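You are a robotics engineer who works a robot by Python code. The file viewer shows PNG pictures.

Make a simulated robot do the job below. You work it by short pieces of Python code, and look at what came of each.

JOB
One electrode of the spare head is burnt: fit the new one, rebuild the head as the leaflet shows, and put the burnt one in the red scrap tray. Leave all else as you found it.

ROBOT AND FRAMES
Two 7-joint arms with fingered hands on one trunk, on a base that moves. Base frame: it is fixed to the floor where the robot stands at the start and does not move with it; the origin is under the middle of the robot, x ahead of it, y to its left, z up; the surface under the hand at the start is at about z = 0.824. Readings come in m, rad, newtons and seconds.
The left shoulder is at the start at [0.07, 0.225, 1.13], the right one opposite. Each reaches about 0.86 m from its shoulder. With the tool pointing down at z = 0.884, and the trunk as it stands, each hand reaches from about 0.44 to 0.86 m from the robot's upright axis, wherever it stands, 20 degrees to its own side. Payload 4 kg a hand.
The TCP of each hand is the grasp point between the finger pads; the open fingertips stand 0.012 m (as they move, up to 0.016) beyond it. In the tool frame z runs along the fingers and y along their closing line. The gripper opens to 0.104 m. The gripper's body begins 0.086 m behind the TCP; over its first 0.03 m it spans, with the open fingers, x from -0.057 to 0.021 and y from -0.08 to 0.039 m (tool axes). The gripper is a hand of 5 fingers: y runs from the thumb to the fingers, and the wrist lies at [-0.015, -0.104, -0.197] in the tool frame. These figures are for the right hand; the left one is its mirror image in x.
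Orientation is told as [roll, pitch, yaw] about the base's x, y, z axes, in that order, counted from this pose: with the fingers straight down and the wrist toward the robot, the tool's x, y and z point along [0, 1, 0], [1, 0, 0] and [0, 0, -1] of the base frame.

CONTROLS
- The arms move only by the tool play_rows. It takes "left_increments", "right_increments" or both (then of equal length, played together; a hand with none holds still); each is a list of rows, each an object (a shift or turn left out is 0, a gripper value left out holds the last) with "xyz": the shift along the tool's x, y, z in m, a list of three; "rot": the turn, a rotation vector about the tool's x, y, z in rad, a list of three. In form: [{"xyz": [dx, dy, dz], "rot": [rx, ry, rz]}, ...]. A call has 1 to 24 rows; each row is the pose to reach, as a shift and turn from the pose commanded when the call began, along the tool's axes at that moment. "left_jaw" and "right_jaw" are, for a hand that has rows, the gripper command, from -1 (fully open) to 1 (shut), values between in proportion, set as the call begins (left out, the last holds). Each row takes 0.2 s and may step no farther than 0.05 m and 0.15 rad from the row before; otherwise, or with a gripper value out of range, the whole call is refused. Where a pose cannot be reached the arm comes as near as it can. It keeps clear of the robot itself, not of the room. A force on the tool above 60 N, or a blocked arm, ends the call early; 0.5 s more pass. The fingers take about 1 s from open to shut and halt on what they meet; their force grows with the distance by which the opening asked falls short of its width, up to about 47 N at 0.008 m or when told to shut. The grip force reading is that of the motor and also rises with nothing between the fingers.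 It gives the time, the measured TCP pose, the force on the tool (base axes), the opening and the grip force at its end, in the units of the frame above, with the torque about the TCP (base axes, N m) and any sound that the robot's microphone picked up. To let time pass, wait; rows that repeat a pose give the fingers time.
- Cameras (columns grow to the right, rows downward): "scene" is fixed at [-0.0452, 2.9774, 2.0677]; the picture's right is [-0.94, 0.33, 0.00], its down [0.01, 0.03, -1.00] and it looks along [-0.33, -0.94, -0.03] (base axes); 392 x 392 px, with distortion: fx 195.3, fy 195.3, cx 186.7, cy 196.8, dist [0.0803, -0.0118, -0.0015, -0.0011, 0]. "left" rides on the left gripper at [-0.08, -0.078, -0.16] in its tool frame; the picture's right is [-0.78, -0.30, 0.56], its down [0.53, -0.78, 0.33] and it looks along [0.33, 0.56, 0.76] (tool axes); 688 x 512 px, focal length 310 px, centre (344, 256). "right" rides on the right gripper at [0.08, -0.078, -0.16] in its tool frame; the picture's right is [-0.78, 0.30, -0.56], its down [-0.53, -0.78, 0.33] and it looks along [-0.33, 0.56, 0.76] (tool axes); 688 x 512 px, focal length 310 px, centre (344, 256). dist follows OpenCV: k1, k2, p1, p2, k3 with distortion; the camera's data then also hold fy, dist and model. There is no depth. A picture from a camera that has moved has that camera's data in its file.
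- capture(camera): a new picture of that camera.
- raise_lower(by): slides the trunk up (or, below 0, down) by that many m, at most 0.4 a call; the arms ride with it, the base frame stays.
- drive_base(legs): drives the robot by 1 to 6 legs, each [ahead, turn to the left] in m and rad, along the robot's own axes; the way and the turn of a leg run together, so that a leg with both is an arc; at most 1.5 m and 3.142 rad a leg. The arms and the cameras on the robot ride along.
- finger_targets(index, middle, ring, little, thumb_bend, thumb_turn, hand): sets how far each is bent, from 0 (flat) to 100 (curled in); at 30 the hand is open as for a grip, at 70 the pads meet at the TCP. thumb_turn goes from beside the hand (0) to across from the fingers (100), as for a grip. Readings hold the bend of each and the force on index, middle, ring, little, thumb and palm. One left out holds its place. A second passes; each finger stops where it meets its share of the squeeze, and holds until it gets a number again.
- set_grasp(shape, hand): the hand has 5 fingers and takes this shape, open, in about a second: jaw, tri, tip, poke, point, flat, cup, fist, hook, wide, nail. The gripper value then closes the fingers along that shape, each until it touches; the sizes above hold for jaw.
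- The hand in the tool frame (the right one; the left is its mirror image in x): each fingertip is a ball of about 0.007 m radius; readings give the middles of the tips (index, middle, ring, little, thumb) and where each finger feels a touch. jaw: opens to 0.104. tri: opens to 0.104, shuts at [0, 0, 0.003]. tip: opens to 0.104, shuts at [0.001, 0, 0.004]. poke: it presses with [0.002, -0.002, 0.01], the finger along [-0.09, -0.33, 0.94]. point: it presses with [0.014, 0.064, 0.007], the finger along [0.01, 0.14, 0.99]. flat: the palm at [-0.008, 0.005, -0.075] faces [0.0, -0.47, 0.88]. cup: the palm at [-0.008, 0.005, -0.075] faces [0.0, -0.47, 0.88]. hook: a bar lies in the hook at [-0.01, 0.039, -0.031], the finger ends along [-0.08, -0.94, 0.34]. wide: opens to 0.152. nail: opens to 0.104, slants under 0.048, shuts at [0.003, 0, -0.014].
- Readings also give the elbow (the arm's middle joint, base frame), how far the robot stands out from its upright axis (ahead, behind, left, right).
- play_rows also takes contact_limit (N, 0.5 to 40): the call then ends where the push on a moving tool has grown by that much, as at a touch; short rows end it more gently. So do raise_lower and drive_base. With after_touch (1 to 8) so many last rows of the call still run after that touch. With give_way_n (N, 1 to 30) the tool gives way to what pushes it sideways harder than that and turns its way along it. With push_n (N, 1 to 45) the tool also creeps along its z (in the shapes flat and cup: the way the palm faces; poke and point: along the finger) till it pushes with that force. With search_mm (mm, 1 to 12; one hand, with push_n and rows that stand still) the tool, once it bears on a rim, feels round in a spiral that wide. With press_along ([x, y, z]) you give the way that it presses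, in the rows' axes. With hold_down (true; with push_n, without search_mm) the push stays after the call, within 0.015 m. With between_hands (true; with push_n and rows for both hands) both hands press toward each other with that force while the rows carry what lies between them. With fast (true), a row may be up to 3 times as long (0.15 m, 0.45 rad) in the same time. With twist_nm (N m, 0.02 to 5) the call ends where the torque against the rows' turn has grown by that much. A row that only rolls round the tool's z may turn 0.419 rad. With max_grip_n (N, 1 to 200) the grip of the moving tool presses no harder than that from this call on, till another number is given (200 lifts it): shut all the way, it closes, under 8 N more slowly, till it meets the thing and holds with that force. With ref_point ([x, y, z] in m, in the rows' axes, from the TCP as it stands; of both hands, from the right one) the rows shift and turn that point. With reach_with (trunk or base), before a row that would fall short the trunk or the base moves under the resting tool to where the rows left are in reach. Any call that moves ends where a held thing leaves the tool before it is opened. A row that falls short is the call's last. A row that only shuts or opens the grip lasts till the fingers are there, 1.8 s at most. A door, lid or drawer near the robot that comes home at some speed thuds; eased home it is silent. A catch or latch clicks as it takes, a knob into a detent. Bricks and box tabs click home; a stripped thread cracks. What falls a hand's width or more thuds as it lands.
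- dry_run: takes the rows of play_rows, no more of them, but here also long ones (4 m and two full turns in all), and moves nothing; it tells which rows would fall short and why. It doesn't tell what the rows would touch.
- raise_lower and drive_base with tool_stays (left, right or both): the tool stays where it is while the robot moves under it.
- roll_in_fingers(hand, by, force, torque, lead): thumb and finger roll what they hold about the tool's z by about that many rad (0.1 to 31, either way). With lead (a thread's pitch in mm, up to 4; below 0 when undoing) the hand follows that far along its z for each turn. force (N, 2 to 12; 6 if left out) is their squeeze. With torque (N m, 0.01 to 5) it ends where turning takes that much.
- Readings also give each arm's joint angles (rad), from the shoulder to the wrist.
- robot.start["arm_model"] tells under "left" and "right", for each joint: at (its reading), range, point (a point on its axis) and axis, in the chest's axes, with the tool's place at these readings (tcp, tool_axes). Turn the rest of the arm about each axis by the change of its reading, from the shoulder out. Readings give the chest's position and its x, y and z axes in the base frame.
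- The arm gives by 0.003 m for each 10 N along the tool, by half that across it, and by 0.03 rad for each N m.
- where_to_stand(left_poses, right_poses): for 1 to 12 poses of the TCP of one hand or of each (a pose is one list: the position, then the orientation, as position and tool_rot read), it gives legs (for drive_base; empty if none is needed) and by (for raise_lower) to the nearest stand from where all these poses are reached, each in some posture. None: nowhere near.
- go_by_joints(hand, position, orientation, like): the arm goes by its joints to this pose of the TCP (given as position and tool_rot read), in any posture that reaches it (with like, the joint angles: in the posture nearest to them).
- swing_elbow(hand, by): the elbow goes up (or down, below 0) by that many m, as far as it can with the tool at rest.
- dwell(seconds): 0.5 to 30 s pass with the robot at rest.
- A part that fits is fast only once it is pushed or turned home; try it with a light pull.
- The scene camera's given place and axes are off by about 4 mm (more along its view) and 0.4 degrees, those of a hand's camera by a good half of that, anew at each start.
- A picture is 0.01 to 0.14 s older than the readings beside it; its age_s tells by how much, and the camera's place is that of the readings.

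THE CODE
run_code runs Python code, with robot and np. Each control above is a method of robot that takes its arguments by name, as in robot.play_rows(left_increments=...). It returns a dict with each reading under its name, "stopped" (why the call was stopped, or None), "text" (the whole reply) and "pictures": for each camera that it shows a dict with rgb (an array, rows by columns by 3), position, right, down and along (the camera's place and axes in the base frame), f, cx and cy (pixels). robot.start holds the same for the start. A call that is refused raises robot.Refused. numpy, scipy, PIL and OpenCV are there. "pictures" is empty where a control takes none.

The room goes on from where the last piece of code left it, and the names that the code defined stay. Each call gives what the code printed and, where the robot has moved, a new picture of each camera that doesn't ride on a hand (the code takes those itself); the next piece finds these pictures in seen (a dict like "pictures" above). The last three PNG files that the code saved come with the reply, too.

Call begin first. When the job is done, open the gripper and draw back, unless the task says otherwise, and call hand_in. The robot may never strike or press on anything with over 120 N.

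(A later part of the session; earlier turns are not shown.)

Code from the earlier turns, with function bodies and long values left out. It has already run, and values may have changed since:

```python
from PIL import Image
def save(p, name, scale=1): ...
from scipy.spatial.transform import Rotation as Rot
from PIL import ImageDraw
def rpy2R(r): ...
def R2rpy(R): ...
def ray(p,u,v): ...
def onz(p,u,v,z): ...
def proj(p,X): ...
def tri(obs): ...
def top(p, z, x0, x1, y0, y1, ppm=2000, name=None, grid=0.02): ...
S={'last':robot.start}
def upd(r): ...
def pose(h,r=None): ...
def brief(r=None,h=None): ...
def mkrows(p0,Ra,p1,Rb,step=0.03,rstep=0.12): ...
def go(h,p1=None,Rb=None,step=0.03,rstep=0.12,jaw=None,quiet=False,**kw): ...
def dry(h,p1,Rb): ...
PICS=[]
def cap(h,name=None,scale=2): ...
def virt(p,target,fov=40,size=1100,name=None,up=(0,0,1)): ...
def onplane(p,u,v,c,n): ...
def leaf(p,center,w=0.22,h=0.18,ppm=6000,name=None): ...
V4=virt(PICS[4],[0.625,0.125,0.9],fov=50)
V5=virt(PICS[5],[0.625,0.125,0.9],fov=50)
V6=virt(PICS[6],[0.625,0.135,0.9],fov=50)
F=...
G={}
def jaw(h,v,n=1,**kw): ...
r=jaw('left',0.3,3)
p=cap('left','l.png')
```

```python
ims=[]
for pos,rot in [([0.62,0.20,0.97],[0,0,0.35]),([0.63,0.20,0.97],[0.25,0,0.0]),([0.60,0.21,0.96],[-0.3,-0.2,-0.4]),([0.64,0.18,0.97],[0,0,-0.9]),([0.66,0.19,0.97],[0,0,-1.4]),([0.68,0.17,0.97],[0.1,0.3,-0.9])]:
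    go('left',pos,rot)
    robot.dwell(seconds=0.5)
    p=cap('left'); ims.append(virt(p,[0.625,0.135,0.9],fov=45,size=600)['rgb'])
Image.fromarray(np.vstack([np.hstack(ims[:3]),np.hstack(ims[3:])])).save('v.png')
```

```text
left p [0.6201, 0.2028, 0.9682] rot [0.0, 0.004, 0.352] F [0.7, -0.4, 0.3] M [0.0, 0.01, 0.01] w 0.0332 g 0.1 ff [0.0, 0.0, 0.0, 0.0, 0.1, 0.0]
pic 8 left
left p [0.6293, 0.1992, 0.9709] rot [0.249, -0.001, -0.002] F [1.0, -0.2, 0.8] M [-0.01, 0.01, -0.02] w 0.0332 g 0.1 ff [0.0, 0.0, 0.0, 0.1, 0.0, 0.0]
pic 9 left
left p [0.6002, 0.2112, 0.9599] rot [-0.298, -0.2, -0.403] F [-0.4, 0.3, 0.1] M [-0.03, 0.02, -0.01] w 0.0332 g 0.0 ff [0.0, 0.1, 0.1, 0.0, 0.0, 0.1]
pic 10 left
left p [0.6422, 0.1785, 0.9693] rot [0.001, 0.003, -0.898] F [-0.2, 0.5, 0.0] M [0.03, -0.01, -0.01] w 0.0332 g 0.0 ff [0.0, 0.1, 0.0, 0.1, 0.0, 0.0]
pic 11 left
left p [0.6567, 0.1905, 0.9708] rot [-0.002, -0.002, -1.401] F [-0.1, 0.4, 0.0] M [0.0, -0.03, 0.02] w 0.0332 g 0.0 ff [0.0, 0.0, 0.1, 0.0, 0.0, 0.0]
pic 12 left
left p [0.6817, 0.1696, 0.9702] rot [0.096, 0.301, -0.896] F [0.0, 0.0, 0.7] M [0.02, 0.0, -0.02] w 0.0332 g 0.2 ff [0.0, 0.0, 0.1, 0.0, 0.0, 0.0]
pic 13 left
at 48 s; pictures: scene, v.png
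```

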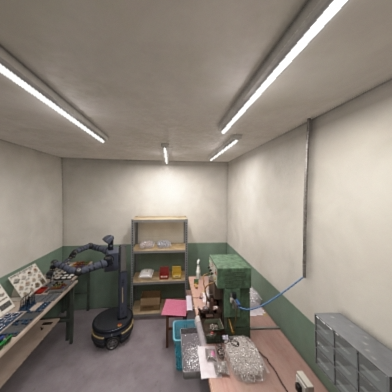

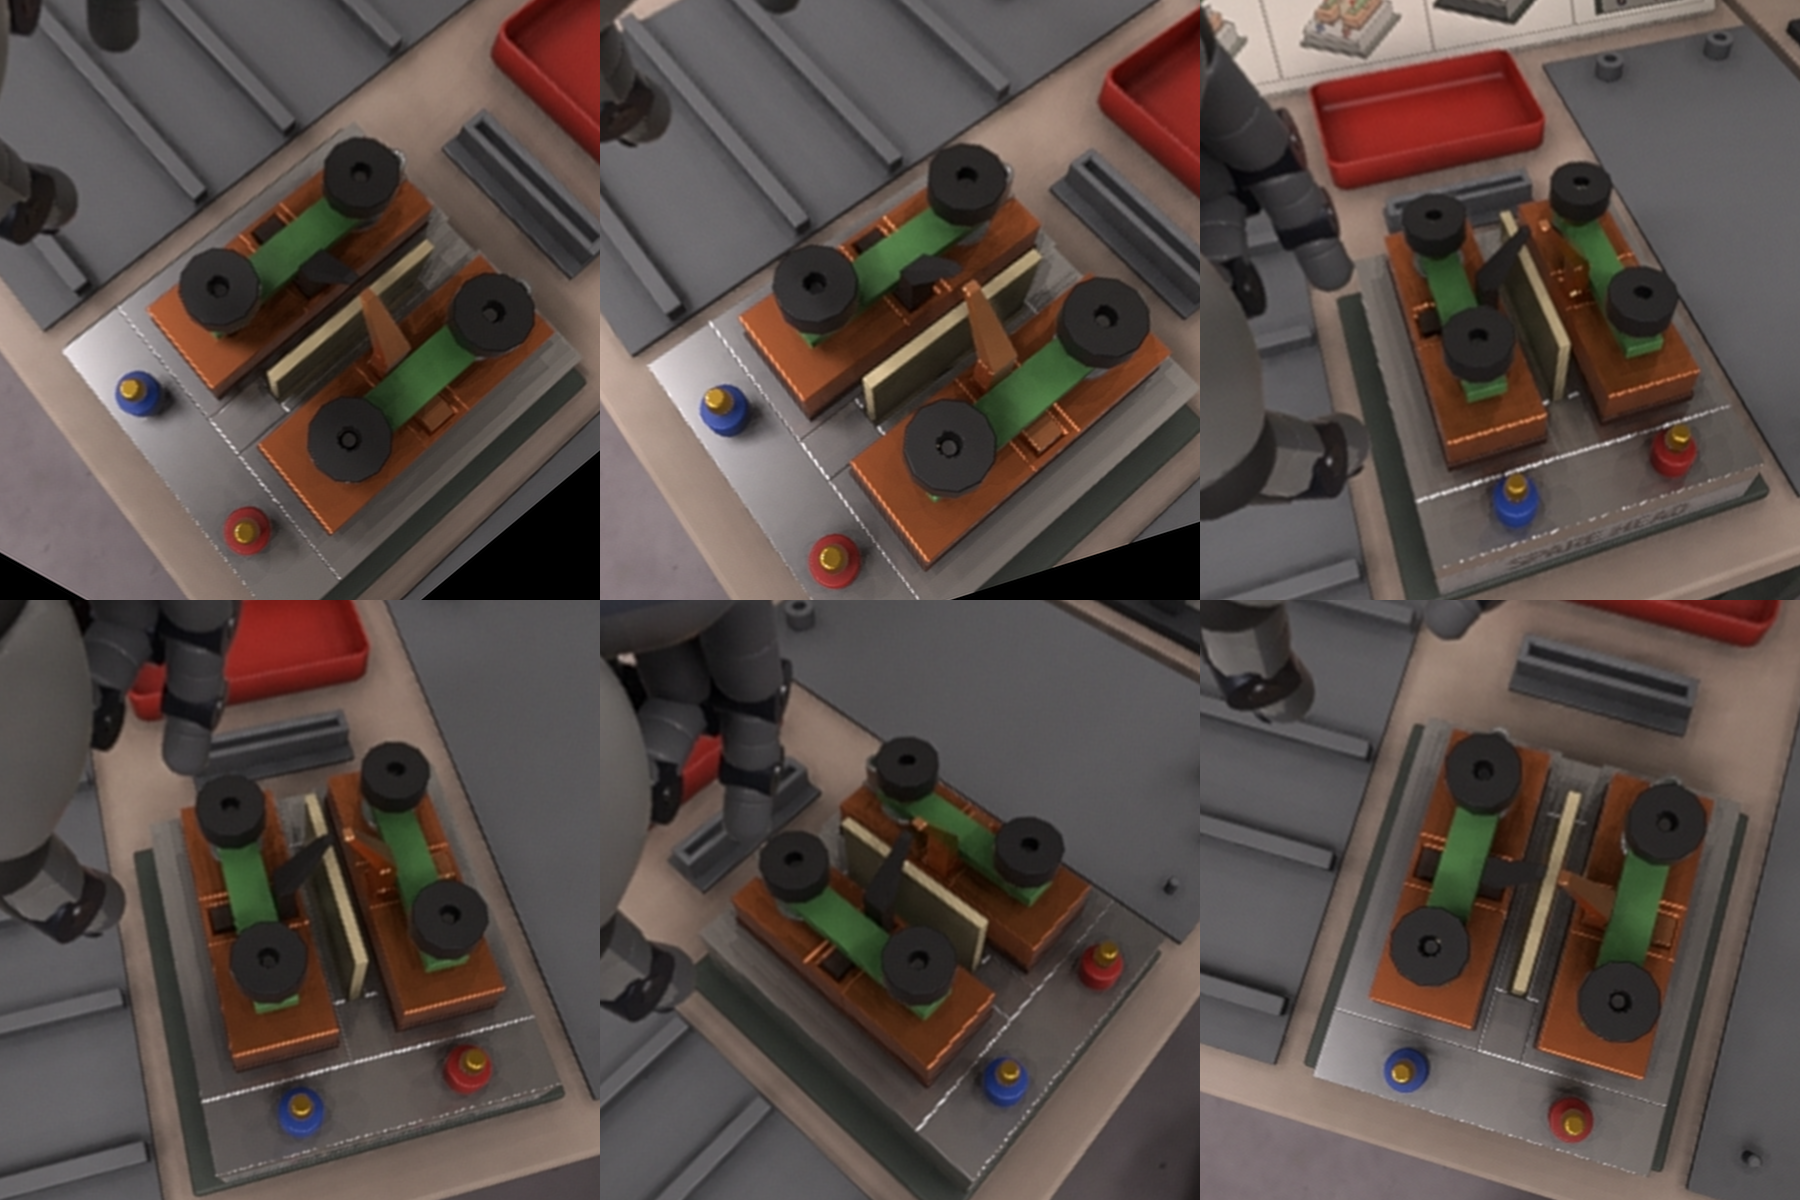

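```python
from scipy.optimize import least_squares
names=['LF','LR','RF','RR','blue','red','Lb_lf','Rb_rf','Rb_lf','Rtip']
clk={8:[(218,286),(362,173),(348,440),(492,312),(131,389),(244,532),(150,311),(331,532),(258,446),(367,292)],
9:[(215,283),(367,174),(349,444),(504,316),(115,400),(231,559),(140,316),(328,566),(250,466),(371,288)],
10:[(278,335),(233,215),(442,292),(381,182),(316,484),(481,435),(248,446),(498,372),(402,395),(345,228)],
11:[(268,358),(230,204),(449,313),(395,169),(301,505),(476,459),(232,457),(505,388),(396,414),(348,233)],
12:[(318,359),(194,258),(429,244),(307,161),(410,470),(506,351),(327,467),(489,283),(430,353),(319,224)],
13:[(230,346),(283,171),(420,400),(466,221),(204,474),(374,525),(171,397),(443,477),(338,445),(365,281)]}
OBS=[] # (pic, name, u, v)
def addobs(i,V,nm,uv):
    X=V['position']+ray(V,*uv); OBS.append((i,nm,*proj(PICS[i],X)))
for i,c in clk.items():
    V=virt(PICS[i],[0.625,0.135,0.9],fov=45,size=600)
    for nm,uv in zip(names,c): addobs(i,V,nm,uv)
V7=virt(PICS[7],[0.625,0.135,0.9],fov=50)
for nm,uv in zip(names,[(494,628),(455,392),(771,581),(709,353),(529,850),(796,800),(435,774),(851,697),(695,728),(626,453)]): addobs(7,V7,nm,uv)
for nm in names:
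    for i,V,uv in zip((4,5,6),(V4,V5,V6),F[nm]): addobs(i,V,nm,uv)
HAND={i:('right' if i<6 else 'left') for i in range(14)}
def corr(p,m,e=None):
    C=np.stack([p['right'],p['down'],p['along']],1)
    U,_,Wt=np.linalg.svd(C);C=U@Wt
    pos=p['position']+C@m[3:]; C=C@Rot.from_rotvec(m[:3]).as_matrix()
    if e is not None: pos=pos+e[3:]; C=Rot.from_rotvec(e[:3]).as_matrix()@C
    q=dict(p);q.update(position=pos,right=C[:,0],down=C[:,1],along=C[:,2]);return q
def BA(OBS,G,sp=0.0006,sr=0.002,verbose=True):
    ids=sorted({o[0] for o in OBS});nms=sorted({o[1] for o in OBS})
    by={i:[o for o in OBS if o[0]==i] for i in ids}
    def un(x):
        return {'left':x[:6],'right':x[6:12]},dict(zip(ids,x[12:12+6*len(ids)].reshape(-1,6))),dict(zip(nms,x[12+6*len(ids):].reshape(-1,3)))
    def f(x):
        M,E,P=un(x);r=[]
        for i in ids:
            q=corr(PICS[i],M[HAND[i]],E[i])
            r.append(((proj(q,[P[o[1]] for o in by[i]])-np.array([o[2:] for o in by[i]]))/0.4).ravel())
        for h in M: r+= [M[h][:3]/0.003,M[h][3:]/0.0016]
        for i in ids: r+=[E[i][:3]/sr,E[i][3:]/sp]
        return np.concatenate(r)
    x0=np.concatenate([np.zeros(12+6*len(ids))]+[G[n] for n in nms])
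    s=least_squares(f,x0,x_scale=0.001,loss='soft_l1',f_scale=2)
    M,E,P=un(s.x)
    if verbose:
        print('rms px',0.4*np.sqrt(np.mean(s.fun[:2*len(OBS)]**2)))
        for h in M: print(h,(M[h]*1000).round(1))
        for i in ids: print(i,(E[i]*1000).round(1))
        for n in nms: print(n,P[n].round(4))
    return M,E,P
M,E,P=BA(OBS,G)
```

```text
rms px 0.5939232606419934
left [-3.3 -3.9 -1.4 -1.6  1.2 -0.1]
right [-2.9  1.7  1.6  1.1  0.2  1.3]
4 [-1.  -0.5 -0.1  0.3 -0.5  0.1]
5 [ 0.2  0.3 -1.5 -0.1  0.3 -0.2]
6 [-0.2 -0.6  1.   0.4 -0.6 -0.5]
7 [ 0.2  0.  -0.5 -0.   0.1  0.6]
8 [-0.5  0.6  1.7 -0.5 -0.5  0.9]
9 [ 0.4 -0.4  1.5 -0.   0.5 -1.3]
10 [ 0.4 -0.8  1.2  0.3  0.6  0.2]
11 [ 0.2 -0.  -0.5  0.  -0.1 -0.5]
12 [-0.6  0.2  0.   0.  -0.2  0.3]
13 [ 0.7  1.3 -2.2 -0.4  0.3  0.1]
LF [0.6094 0.1589 0.9119]
LR [0.667  0.1436 0.9128]
Lb_lf [0.5936 0.1821 0.8818]
RF [0.5939 0.0992 0.9119]
RR [0.6513 0.0844 0.9126]
Rb_lf [0.5779 0.1227 0.8816]
Rb_rf [0.5685 0.0866 0.8828]
Rtip [0.6295 0.1181 0.926 ]
blue [0.5679 0.1697 0.8818]
red [0.5525 0.11   0.8819]
at 48 s; pictures: none, as the robot has not moved
```

```python
MM=M
CP={i:corr(PICS[i],M[HAND[i]],E[i]) for i in E}
def cap(h,name=None,scale=2):
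    p=robot.capture(camera=h)['pictures'][h]; PICS.append(p); i=len(PICS)-1; HAND[i]=h
    q=corr(p,MM[h]); CP[i]=q
    if name: save(p,name,scale)
    print('pic',i,h)
    return q
PSI=-0.256
O=np.mean([P[k] for k in ('LF','LR','RF','RR')],0);O[2]=0
U=np.array([np.cos(PSI),np.sin(PSI),0]);Vv=np.array([-np.sin(PSI),np.cos(PSI),0]);Z=np.array([0,0,1.])
def W(u,v,z): return O+u*U+v*Vv+z*Z
def H(X): d=np.asarray(X)-O; return np.array([d@U,d@Vv,d[2]])
for k in P: print(k,H(P[k]).round(4))
def circ(c,r,n=40): 
    a=np.linspace(0,2*np.pi,n);return np.asarray(c)+r*np.stack([np.cos(a),np.sin(a),0*a],1)
def overlay(V,lines,col=(0,255,255)):
    im=Image.fromarray(V['rgb']);d=ImageDraw.Draw(im)
    for L in lines:
        uv=proj(V,np.asarray(L)); d.line([tuple(x) for x in uv],fill=col,width=1)
    return im
def rect(u0,u1,v0,v1,z): return [W(u0,v0,z),W(u1,v0,z),W(u1,v1,z),W(u0,v1,z),W(u0,v0,z)]
L=[]
for k in ('LF','LR'):
    L+=[circ(P[k],0.012),circ(P[k]-0.012*Z,0.012)]
L+=[rect(-0.039,0.039,0.024,0.038,0.892)]
ims=[]
VV={}
for i in (4,10,6,12):
    V=virt(CP[i],W(0,0.03,0.895),fov=26,size=800);VV[i]=V;ims.append(np.array(overlay(V,L)))
Image.fromarray(np.vstack([np.hstack(ims[:2]),np.hstack(ims[2:])])).save('v.png')
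```

```text
LF [-0.0298  0.0309  0.9119]
LR [0.0298 0.0307 0.9128]
Lb_lf [-0.0509  0.0493  0.8818]
RF [-0.0297 -0.0308  0.9119]
RR [ 0.0296 -0.0307  0.9126]
Rb_lf [-0.0511 -0.0121  0.8816]
Rb_rf [-0.051  -0.0495  0.8828]
Rtip [-0.     -0.0035  0.926 ]
blue [-0.0726  0.0307  0.8818]
red [-0.0725 -0.0309  0.8819]
at 48 s; pictures: v.png
```

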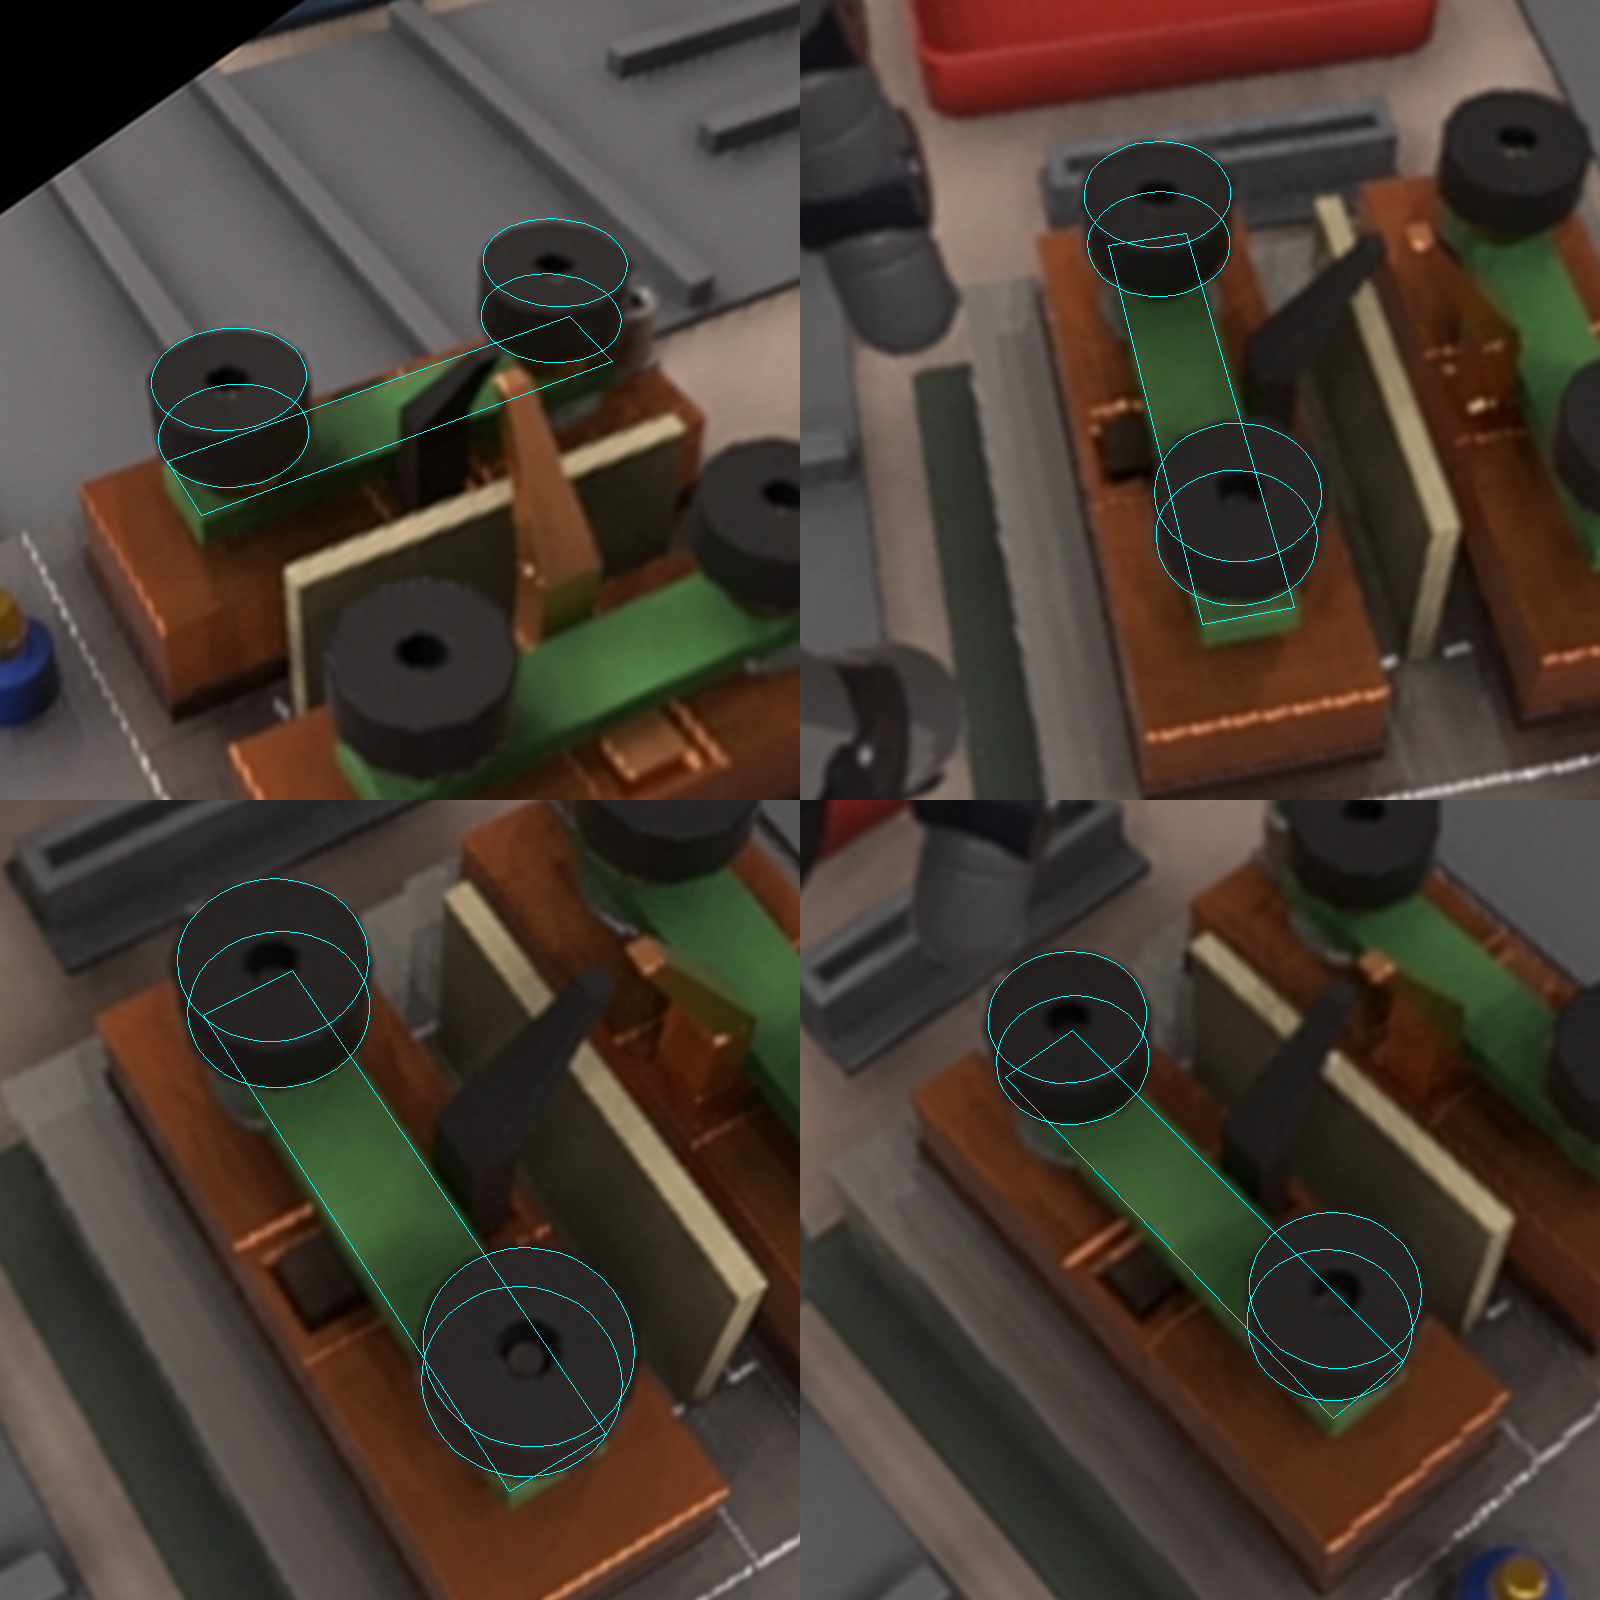

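```python
def goto(h,p,rot,n=2,**kw):
    r=go(h,p,rot,quiet=True,**kw)
    kw.pop('jaw',None)
    for _ in range(n-1):
        if r['stopped']: break
        r=go(h,p,rot,quiet=True,**kw)
    brief(r,h)
    if 'reach' in r['text']: print([x for x in r['text'].split('\n') if 'reach' in x])
    return r
def tips(h,r=None):
    r=r or S['last'];p,R=pose(h,r);T=np.array(r[h+'_fingertips']);return p+T@R.T
def sph(V,c,r=0.008):
    a=np.linspace(0,2*np.pi,30)[:,None];return c+r*(np.cos(a)*V['right']+np.sin(a)*V['down'])
def look(h,target,lines=(),fov=26,size=900,name='v.png',fing=True):
    q=cap(h);V=virt(q,target,fov=fov,size=size)
    L=list(lines)
    if fing:
        T=tips(h);L+=[sph(V,T[0]),sph(V,T[4])]
    im=overlay(V,L)
    if name: im.save(name)
    return V
go('left',[0.62,0.18,0.97],[0,0,0.3],quiet=True)
YF=PSI+0.55
goto('left',[*P['LF'][:2],0.935],[0,0,YF])
V=look('left',P['LF'],[circ(P['LF'],0.012)],fov=30)
print(tips('left')[[0,4]])
```

```text
left p [0.6103, 0.1579, 0.9361] rot [-0.003, -0.002, 0.288] F [-0.3, -0.7, -0.6] M [-0.02, -0.01, 0.03] w 0.0332 g 0.1 ff [0.0, 0.0, 0.0, 0.2, 0.1, 0.0]
pic 14 left
[[0.63455586 0.16476287 0.93305132]
 [0.58587606 0.1502385  0.93315002]]
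at 51 s; pictures: scene, v.png
```

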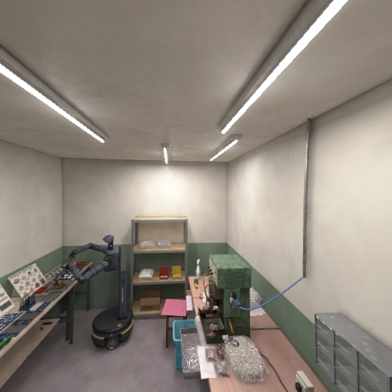

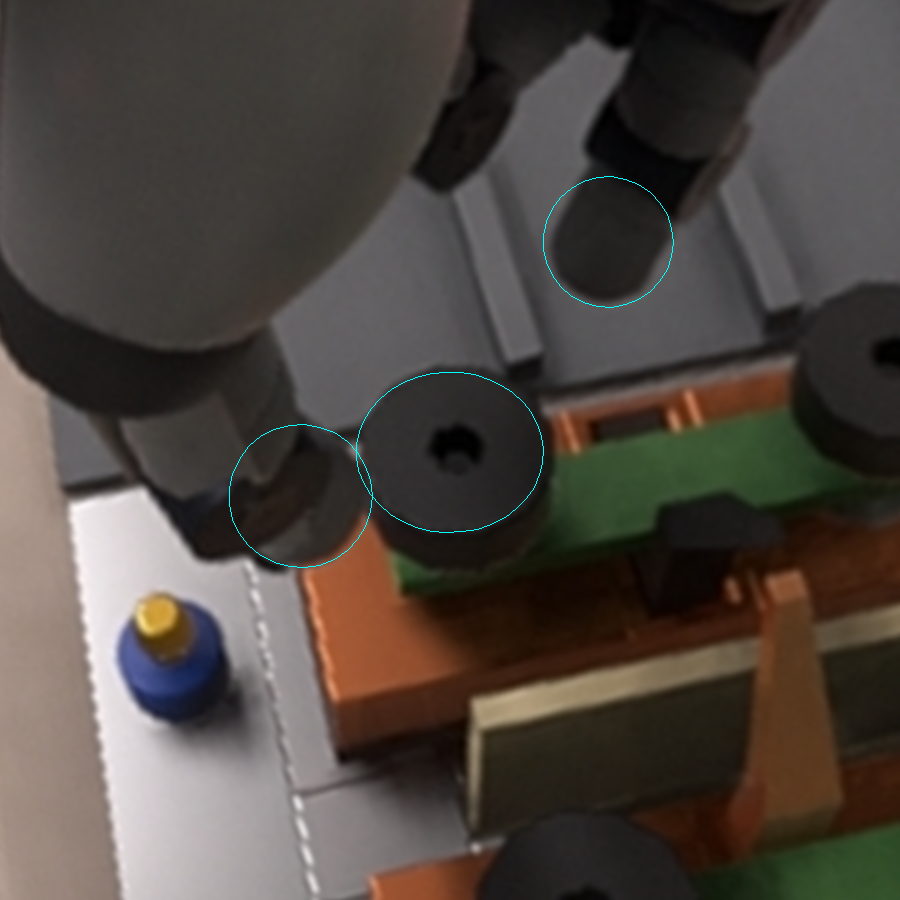

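```python
CMD={}
def sync(h): CMD[h]=pose(h)
def blend(h,g=0.25):
    p,R=pose(h);pc,Rc=CMD[h]
    CMD[h]=(pc+g*(p-pc),Rot.from_rotvec(g*Rot.from_matrix(R@Rc.T).as_rotvec()).as_matrix()@Rc)
def mv(h,p1=None,rot=None,step=0.03,rstep=0.12,jaw=None,g=0.25,hold=0,quiet=False,**kw):
    p0,Ra=CMD[h]
    p1=p0 if p1 is None else np.asarray(p1,float)
    Rb=Ra if rot is None else (rpy2R(rot) if np.shape(rot)==(3,) else rot)
    while True:
        p0,Ra=CMD[h]
        rows=mkrows(p0,Ra,p1,Rb,step,rstep); rows+=[rows[-1]]*hold
        more=len(rows)>24; rows=rows[:24]
        a={h+'_increments':rows}
        if jaw is not None: a[h+'_jaw']=jaw
        r=upd(robot.play_rows(**a,**kw))
        CMD[h]=(p0+Ra@np.array(rows[-1]['xyz']),Ra@Rot.from_rotvec(rows[-1]['rot']).as_matrix())
        short='out of reach' in r['text'] or 'short by' in r['text']
        if r['stopped'] or short or 'push_n' in kw or 'give_way_n' in kw: sync(h)
        elif np.linalg.norm(r[h+'_wrist_force'])<2.5 and g:
            if np.linalg.norm(pose(h)[0]-CMD[h][0])>0.005: print('!! off by',(pose(h)[0]-CMD[h][0]).round(4)); sync(h)
            else: blend(h,g)
        if r['stopped'] or short or not more: break
    if not quiet or r['stopped'] or short: brief(r,h); extra(r)
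    return r
STD=('time','left_','right_','trunk travel','robot x','stands out','chest ')
def extra(r):
    for x in r['text'].split('\n'):
        if not x.startswith(STD): print('  >',x)
def rel(h,d,**kw): return mv(h,CMD[h][0]+np.asarray(d,float),**kw)
sync('left');sync('right')
CMD['left']=((CMD['left'][0]+np.array([*P['LF'][:2],0.935]))/2,rpy2R([-0.001,-0.001,YF-0.003]))
mv('left',[*P['LF'][:2],0.925],[0,0,YF])
mv('left',[*P['LF'][:2],0.9105],[0,0,YF],step=0.005,contact_limit=4)
V=look('left',P['LF'],[circ(P['LF'],0.012)],fov=30,name='v1.png')
mv('left',jaw=1,hold=4,max_grip_n=5)
print(tips('left')[[0,4]])
V=look('left',P['LF'],[circ(P['LF'],0.012)],fov=30)
```

```text
left p [0.6095, 0.1586, 0.9248] rot [-0.005, -0.001, 0.296] F [-0.2, 0.8, 0.1] M [0.02, -0.02, -0.01] w 0.0332 g 0.1 ff [0.1, 0.0, 0.0, 0.1, 0.1, 0.1]
  > left joints allow a turn about the tool's z of: [2.793, -2.269]
left p [0.61, 0.1581, 0.9097] rot [-0.003, -0.001, 0.296] F [1.5, 0.0, 0.4] M [0.01, -0.01, -0.02] w 0.0332 g 0.0 ff [0.0, 0.0, 0.1, 0.0, 0.0, 0.1]
  > left joints allow a turn about the tool's z of: [2.793, -2.269]
pic 15 left
left p [0.61, 0.1582, 0.9112] rot [-0.003, -0.003, 0.296] F [2.4, 0.6, 0.2] M [0.01, -0.02, -0.05] w 0.0186 g 5.4 ff [7.1, 0.1, 0.1, 0.0, 4.6, 0.1]
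  > left joints allow a turn about the tool's z of: [2.793, -2.269]
[[0.62548683 0.16301014 0.90574835]
 [0.5922579  0.15298876 0.90804393]]
pic 16 left
at 55 s; pictures: scene, v1.png, v.png
```

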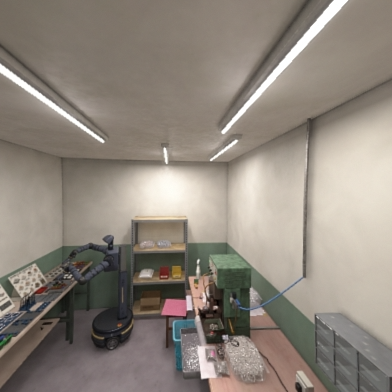

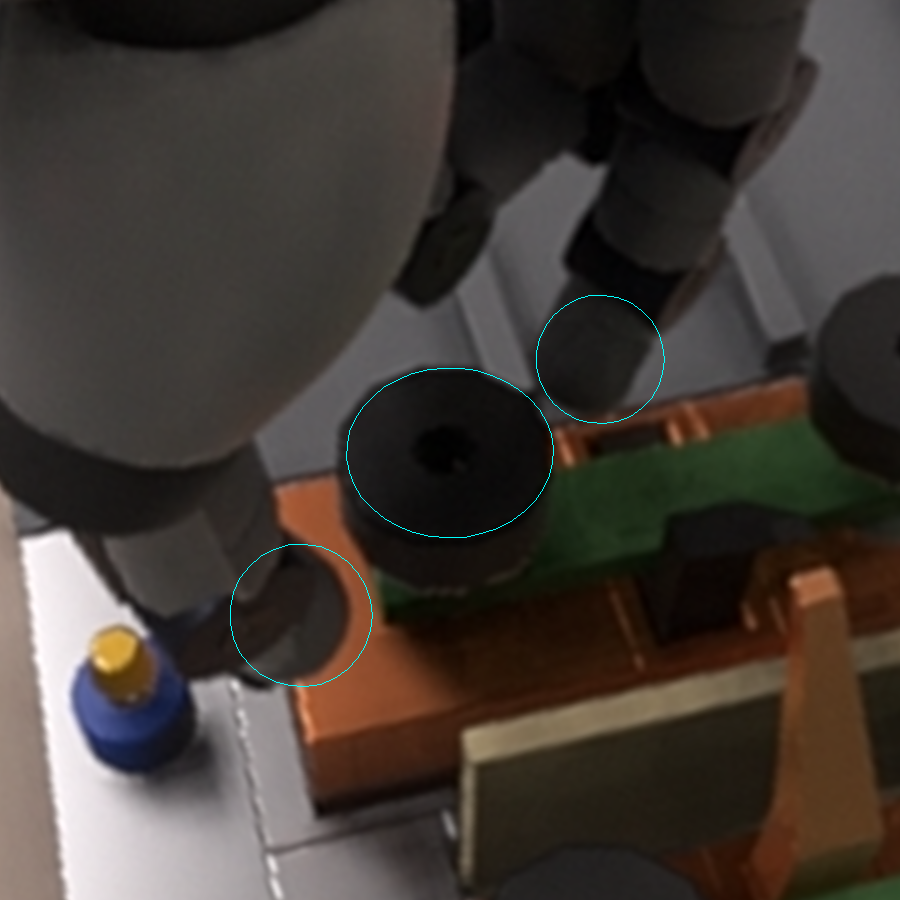

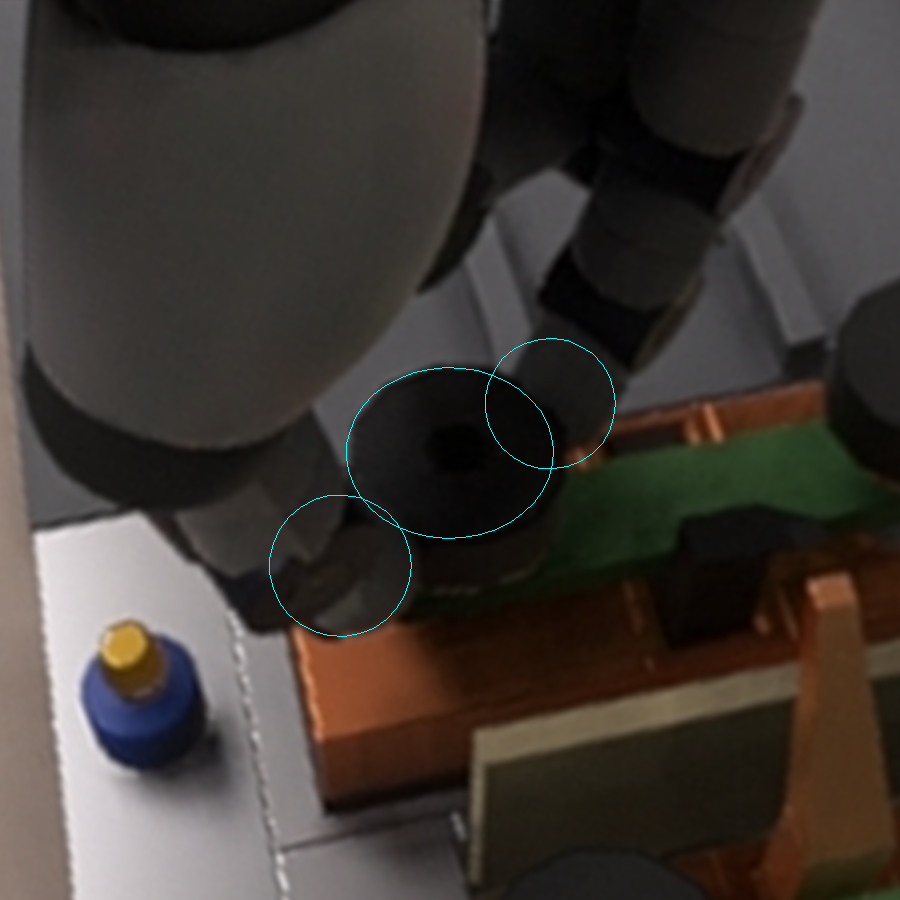

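```python
rel('left',0.0004*np.array([np.cos(YF),np.sin(YF),0]),g=0)
r=upd(robot.roll_in_fingers(hand='left',by=-6.28,lead=-1.0,force=6))
print(r['text'])
V=look('left',P['LF'],[circ(P['LF'],0.012)],fov=30)
```

```text
left p [0.61, 0.1582, 0.9112] rot [-0.005, -0.003, 0.296] F [2.1, 1.3, 0.4] M [0.03, -0.01, -0.01] w 0.0186 g 4.9 ff [7.1, 0.0, 0.0, 0.0, 4.4, 0.1]
  > left joints allow a turn about the tool's z of: [2.793, -2.269]
time: 63.0
left_position: [0.6252, 0.1657, 0.913]
left_tool_rot: [-0.014, -0.012, 2.224]
left_wrist_force: [1.0, -0.1, 0.2]
left_moment: [-0.01, 0.01, -0.01]
left_gripper_width: 0.0
left_grip_force: 5.9
left_shape: tip
left_bend: [70.0, 95.0, 96.0, 98.0, 70.0, 100.0]
left_finger forces: [0.0, 0.1, 0.0, 0.0, 0.0, 0.0]
left_fingertips: [[-0.0018, 0.0033, 0.0046], [0.0092, -0.0036, -0.0502], [0.0253, -0.006, -0.0574], [0.0357, -0.008, -0.0641], [0.0001, -0.0076, 0.0032]]
left_joint angles: [1.634, 0.005, -1.941, 0.567, 1.644, -2.03, 2.709]
left_elbow: [0.3987, 0.2079, 1.1452]
right_position: [0.5982, -0.0805, 1.0024]
right_tool_rot: [-0.007, 0.0, 0.299]
right_wrist_force: [0.3, 0.7, -1.2]
right_moment: [0.02, -0.02, 0.0]
right_gripper_width: 0.0043
right_grip_force: 0.1
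right_shape: jaw
right_bend: [67.0, 68.0, 68.0, 67.0, 68.0, 100.0]
right_finger forces: [0.1, 0.0, 0.0, 0.1, 0.0, 0.0]
right_fingertips: [[0.0058, 0.0093, 0.0042], [-0.0109, 0.0107, 0.0041], [-0.0268, 0.01, 0.0012], [-0.043, 0.013, -0.0115], [-0.0005, -0.0109, 0.0035]]
right_joint angles: [1.812, 0.59, -1.684, 1.709, 1.267, -1.143, 0.92]
right_elbow: [0.3478, -0.393, 1.1961]
trunk travel left (down, up): [-0.627, 0.313]
robot x, y, heading: [0.0007, -0.0006, 0.002]
stands out: [0.737, 0.27, 0.308, 0.46]
chest position: [0.0, 0.0003, 1.1321]
chest axes: [[1.0, -0.0002, -0.0002], [0.0002, 1.0, -0.0001], [0.0002, 0.0001, 1.0]]
fingers rolled: -1.92
strokes: 2
stopped: the grip shut on nothing
pic 17 left
at 63 s; pictures: scene, v.png
```

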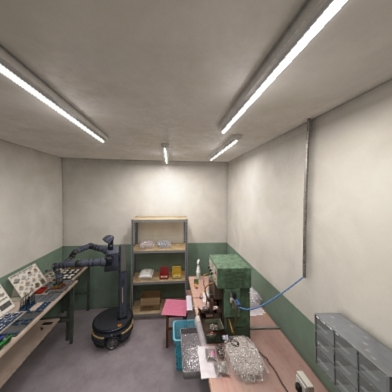

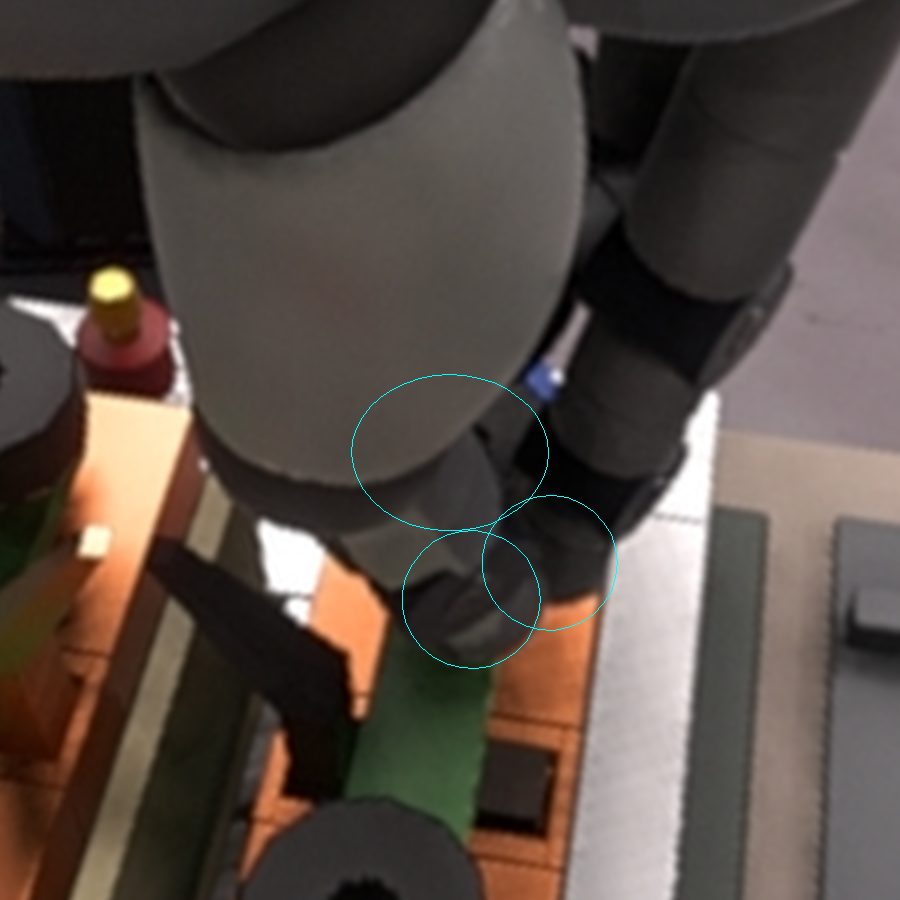

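```python
sync('left')
rel('left',[0.002,0.001,0.01],step=0.005,contact_limit=6)
rel('left',[0,0,0.04],step=0.01,contact_limit=6)
print(S['last']['left_joint angles'])
mv('left',[0.62,0.18,0.97],[0,0,-0.3],jaw=0.3,max_grip_n=200)
print(S['last']['left_joint angles'])
L=[circ(P[k],0.012) for k in ('LF','LR','RF','RR')]+[rect(-0.051,0.051,0.012,0.0495,0.882),rect(-0.051,0.051,-0.012,-0.0495,0.882)]
V=look('left',W(0,0.01,0.9),L,fov=40,size=1100)
```

```text
left p [0.6267, 0.1665, 0.9235] rot [-0.014, -0.01, 2.224] F [-0.1, 0.6, 0.1] M [0.02, 0.01, -0.03] w 0.0 g 5.8 ff [0.0, 0.0, 0.0, 0.1, 0.1, 0.0]
  > left joints allow a turn about the tool's z of: [4.538, 0.0]
left p [0.6268, 0.1661, 0.9623] rot [-0.014, -0.01, 2.224] F [-0.4, 0.2, -0.6] M [0.01, 0.04, 0.02] w 0.0 g 4.8 ff [0.0, 0.0, 0.0, 0.0, 0.0, 0.0]
  > left joints allow a turn about the tool's z of: [4.538, 0.0]
[1.785, -0.047, -2.253, 0.538, 1.963, -2.014, 2.635]
left p [0.6195, 0.1803, 0.9698] rot [0.004, 0.0, -0.305] F [-0.7, -0.7, 0.4] M [-0.04, -0.05, 0.0] w 0.0373 g 0.0 ff [0.1, 0.0, 0.1, 0.1, 0.0, 0.1]
  > left joints allow a turn about the tool's z of: [2.094, -2.618]
[2.021, 0.737, -2.091, 1.684, 1.454, -0.81, 0.731]
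pic 18 left
at 71 s; pictures: scene, v.png
```

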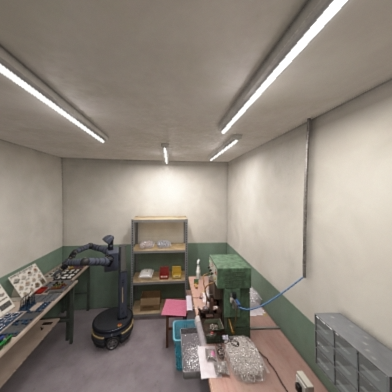

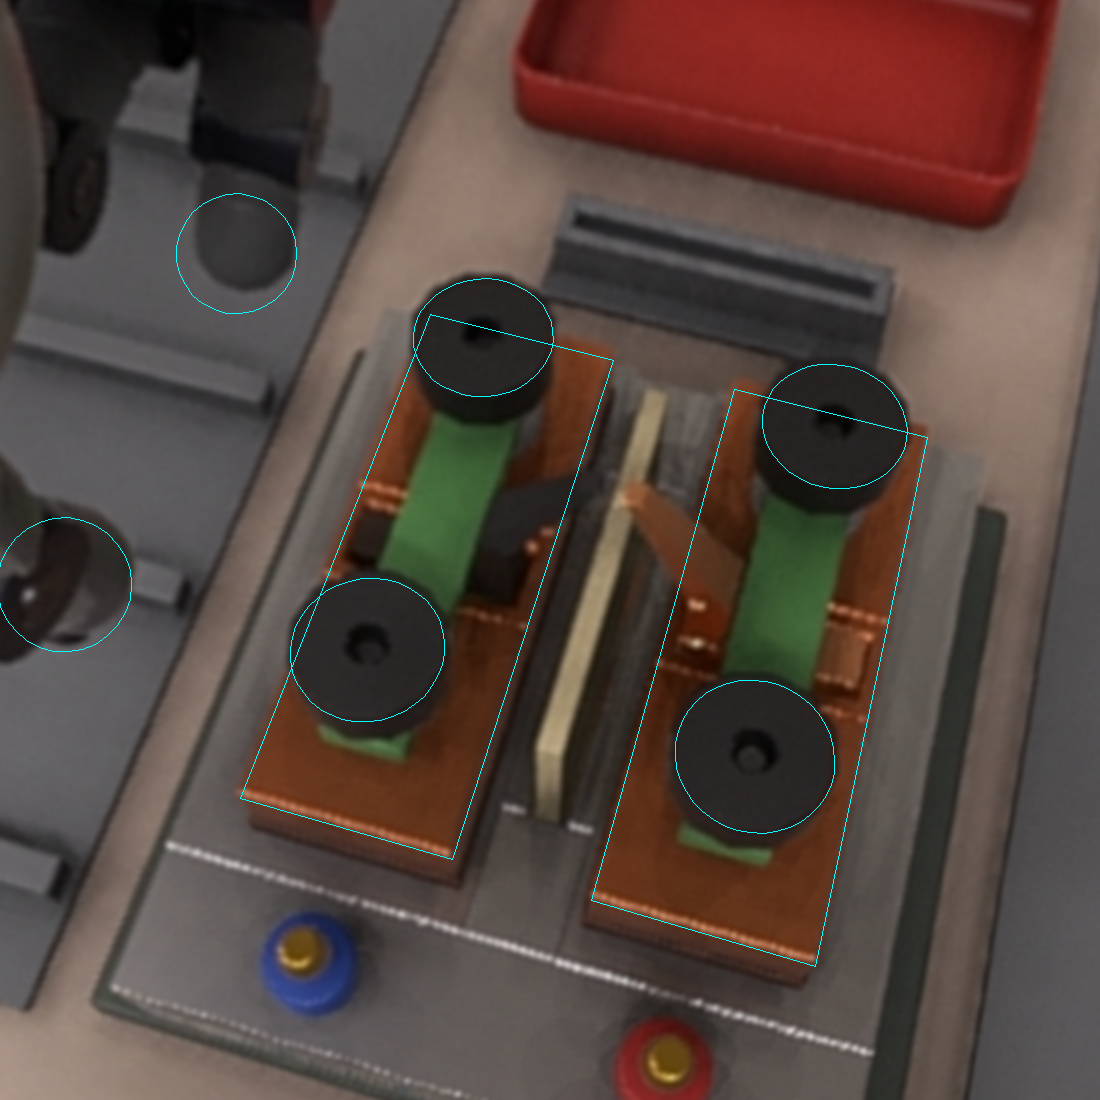

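```python
import time
ims=[];VV={}
for i in (4,5,9,13,17,6):
    V=virt(CP[i],W(0.02,0.025,0.9),fov=22,size=650);VV[i]=V
    a=(255*(V['rgb']/255.)**0.6).astype(np.uint8);ims.append(a)
Image.fromarray(np.vstack([np.hstack(ims[:3]),np.hstack(ims[3:])])).save('v.png')
```

```text
at 71 s; pictures: v.png
```

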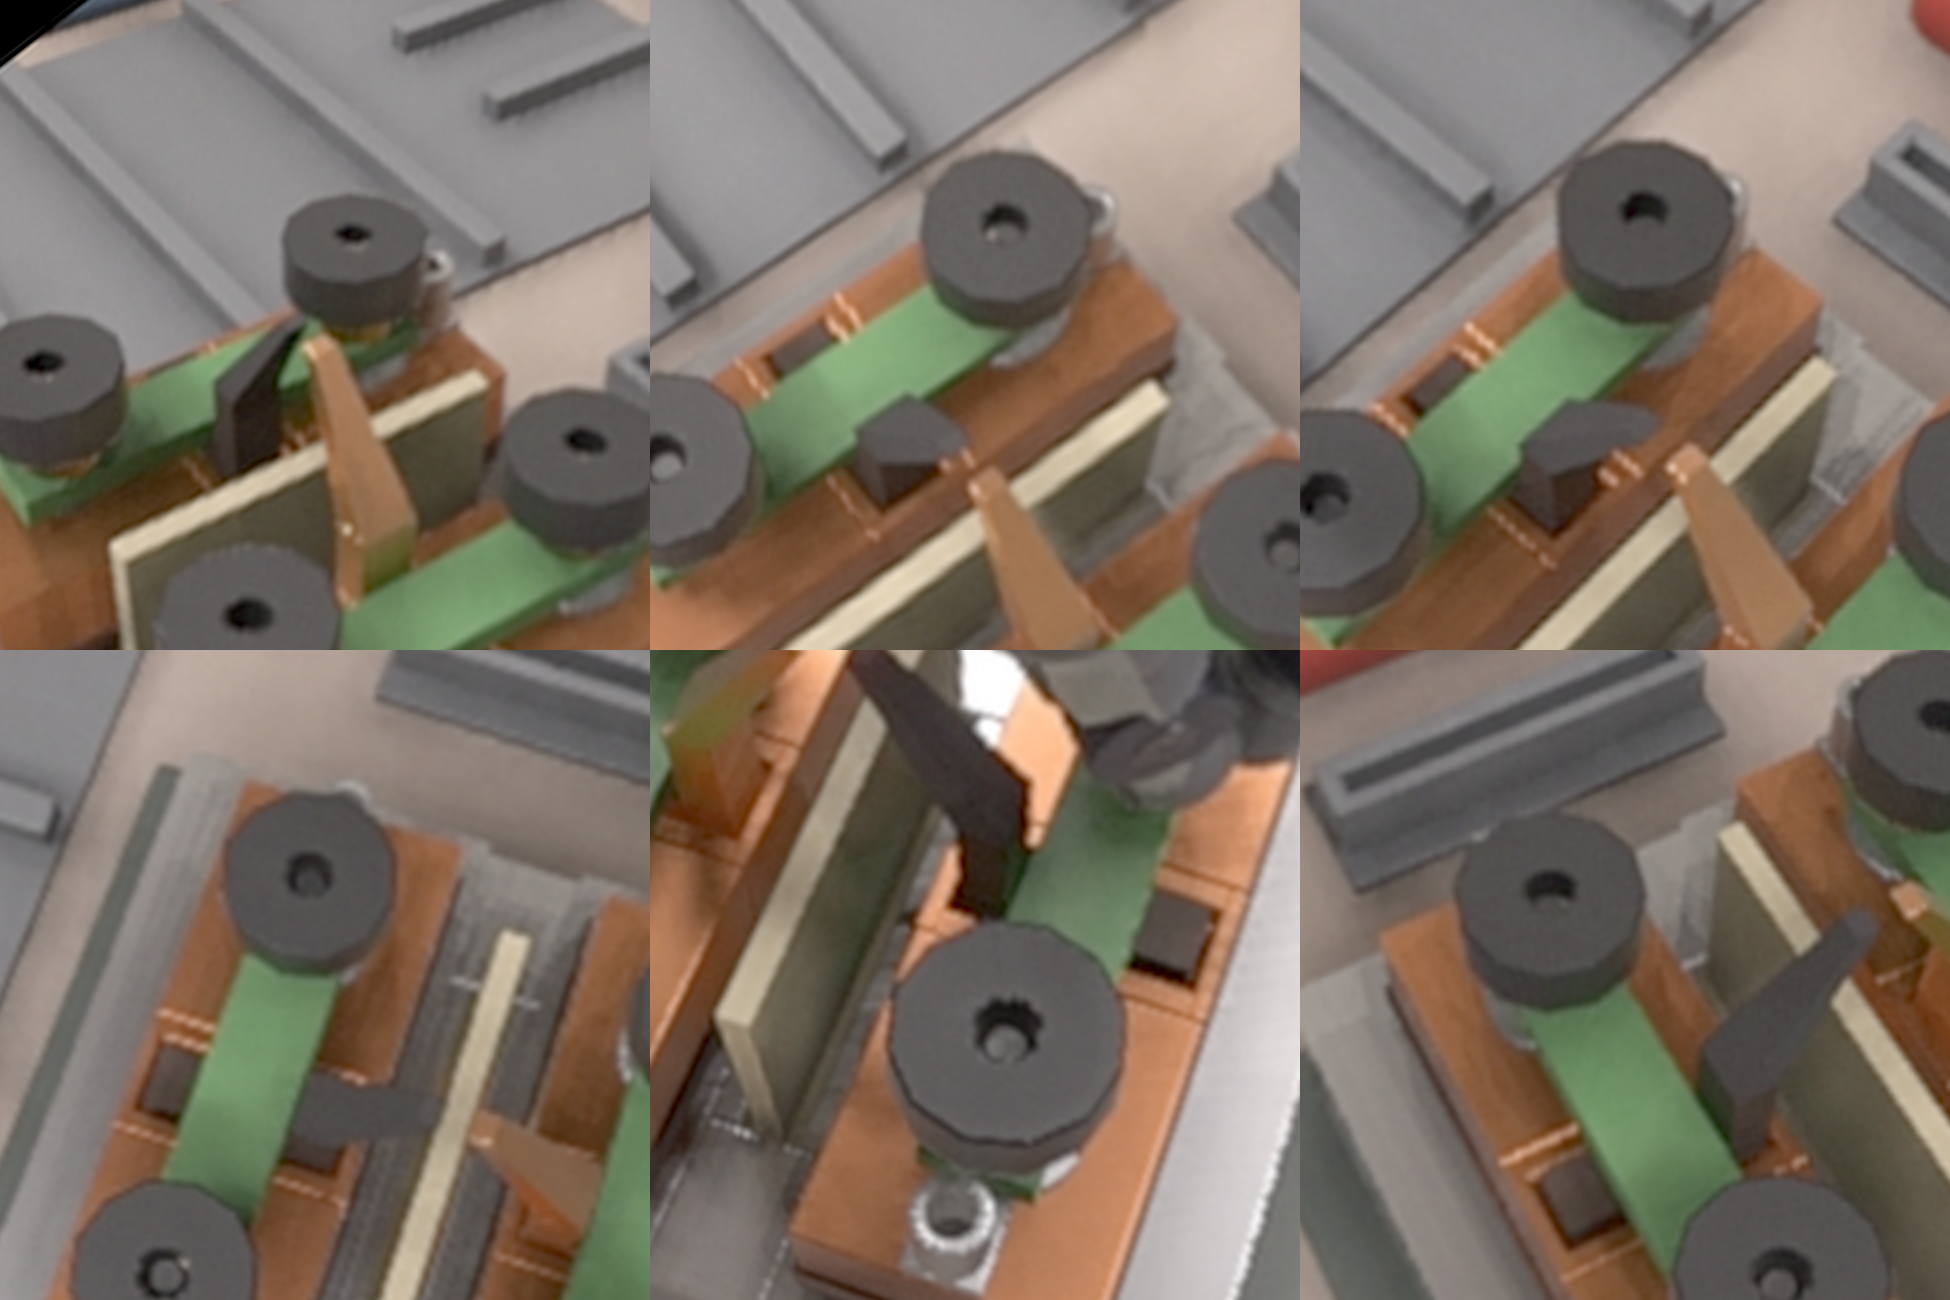

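```python
def T3(d):
    X,e=tri([(VV[i],*uv) for i,uv in d.items()]);return H(X).round(4),e
print('barrel',T3({4:(432,263),5:(443,207),17:(303,565)}))
print('shoulder f',T3({4:(218,378),5:(208,432),9:(222,443)}))
print('shoulder r',T3({6:(402,400),5:(258,398),9:(275,403)}))
print('tip',T3({6:(560,272),5:(306,440),13:(428,460),4:(298,322)}))
print('foot end f',T3({6:(283,585),13:(145,455),17:(562,258)}))
print('foot end r',T3({6:(242,525),13:(162,397),17:(540,328)}))
print('sep rear',T3({6:(430,183),13:(513,286),17:(85,368),5:(502,393)}))
print('stud top',T3({13:(309,232),17:(357,393)}))
```

```text
barrel (array([0.0474, 0.0315, 0.8975]), [array([-2.9, -0.4]), array([-3.9, -1.4]), array([-10.1,   3.9])])
shoulder f (array([-0.0042,  0.0209,  0.903 ]), [array([-1. , -0.2]), array([ 0.2, -2.2]), array([1.4, 2.3])])
shoulder r (array([0.0053, 0.0214, 0.9003]), [array([-1. , -2.6]), array([ 2.3, -0.9]), array([-4.1,  3.2])])
tip (array([5.000e-04, 3.700e-03, 9.254e-01]), [array([-3.7,  0.1]), array([-0.5,  3. ]), array([ 3.5, -0.6]), array([-1.9, -1.3])])
foot end f (array([-0.0052,  0.0461,  0.8856]), [array([-8.9,  1.5]), array([-2.4,  1.5]), array([-10.6,  -3.9])])
foot end r (array([0.0048, 0.0468, 0.8854]), [array([-5.5,  3.2]), array([-0.7, -1.3]), array([-7.6, -3.8])])
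sep rear (array([3.430e-02, 6.000e-04, 8.993e-01]), [array([-2.3, -0.9]), array([-3.5,  3.8]), array([-5.1, -0.5]), array([ 1.3, -0.9])])
stud top (array([0.0301, 0.0316, 0.9085]), [array([-4.8, -0. ]), array([-6.5, -0.1])])
at 71 s; pictures: none, as the robot has not moved
```

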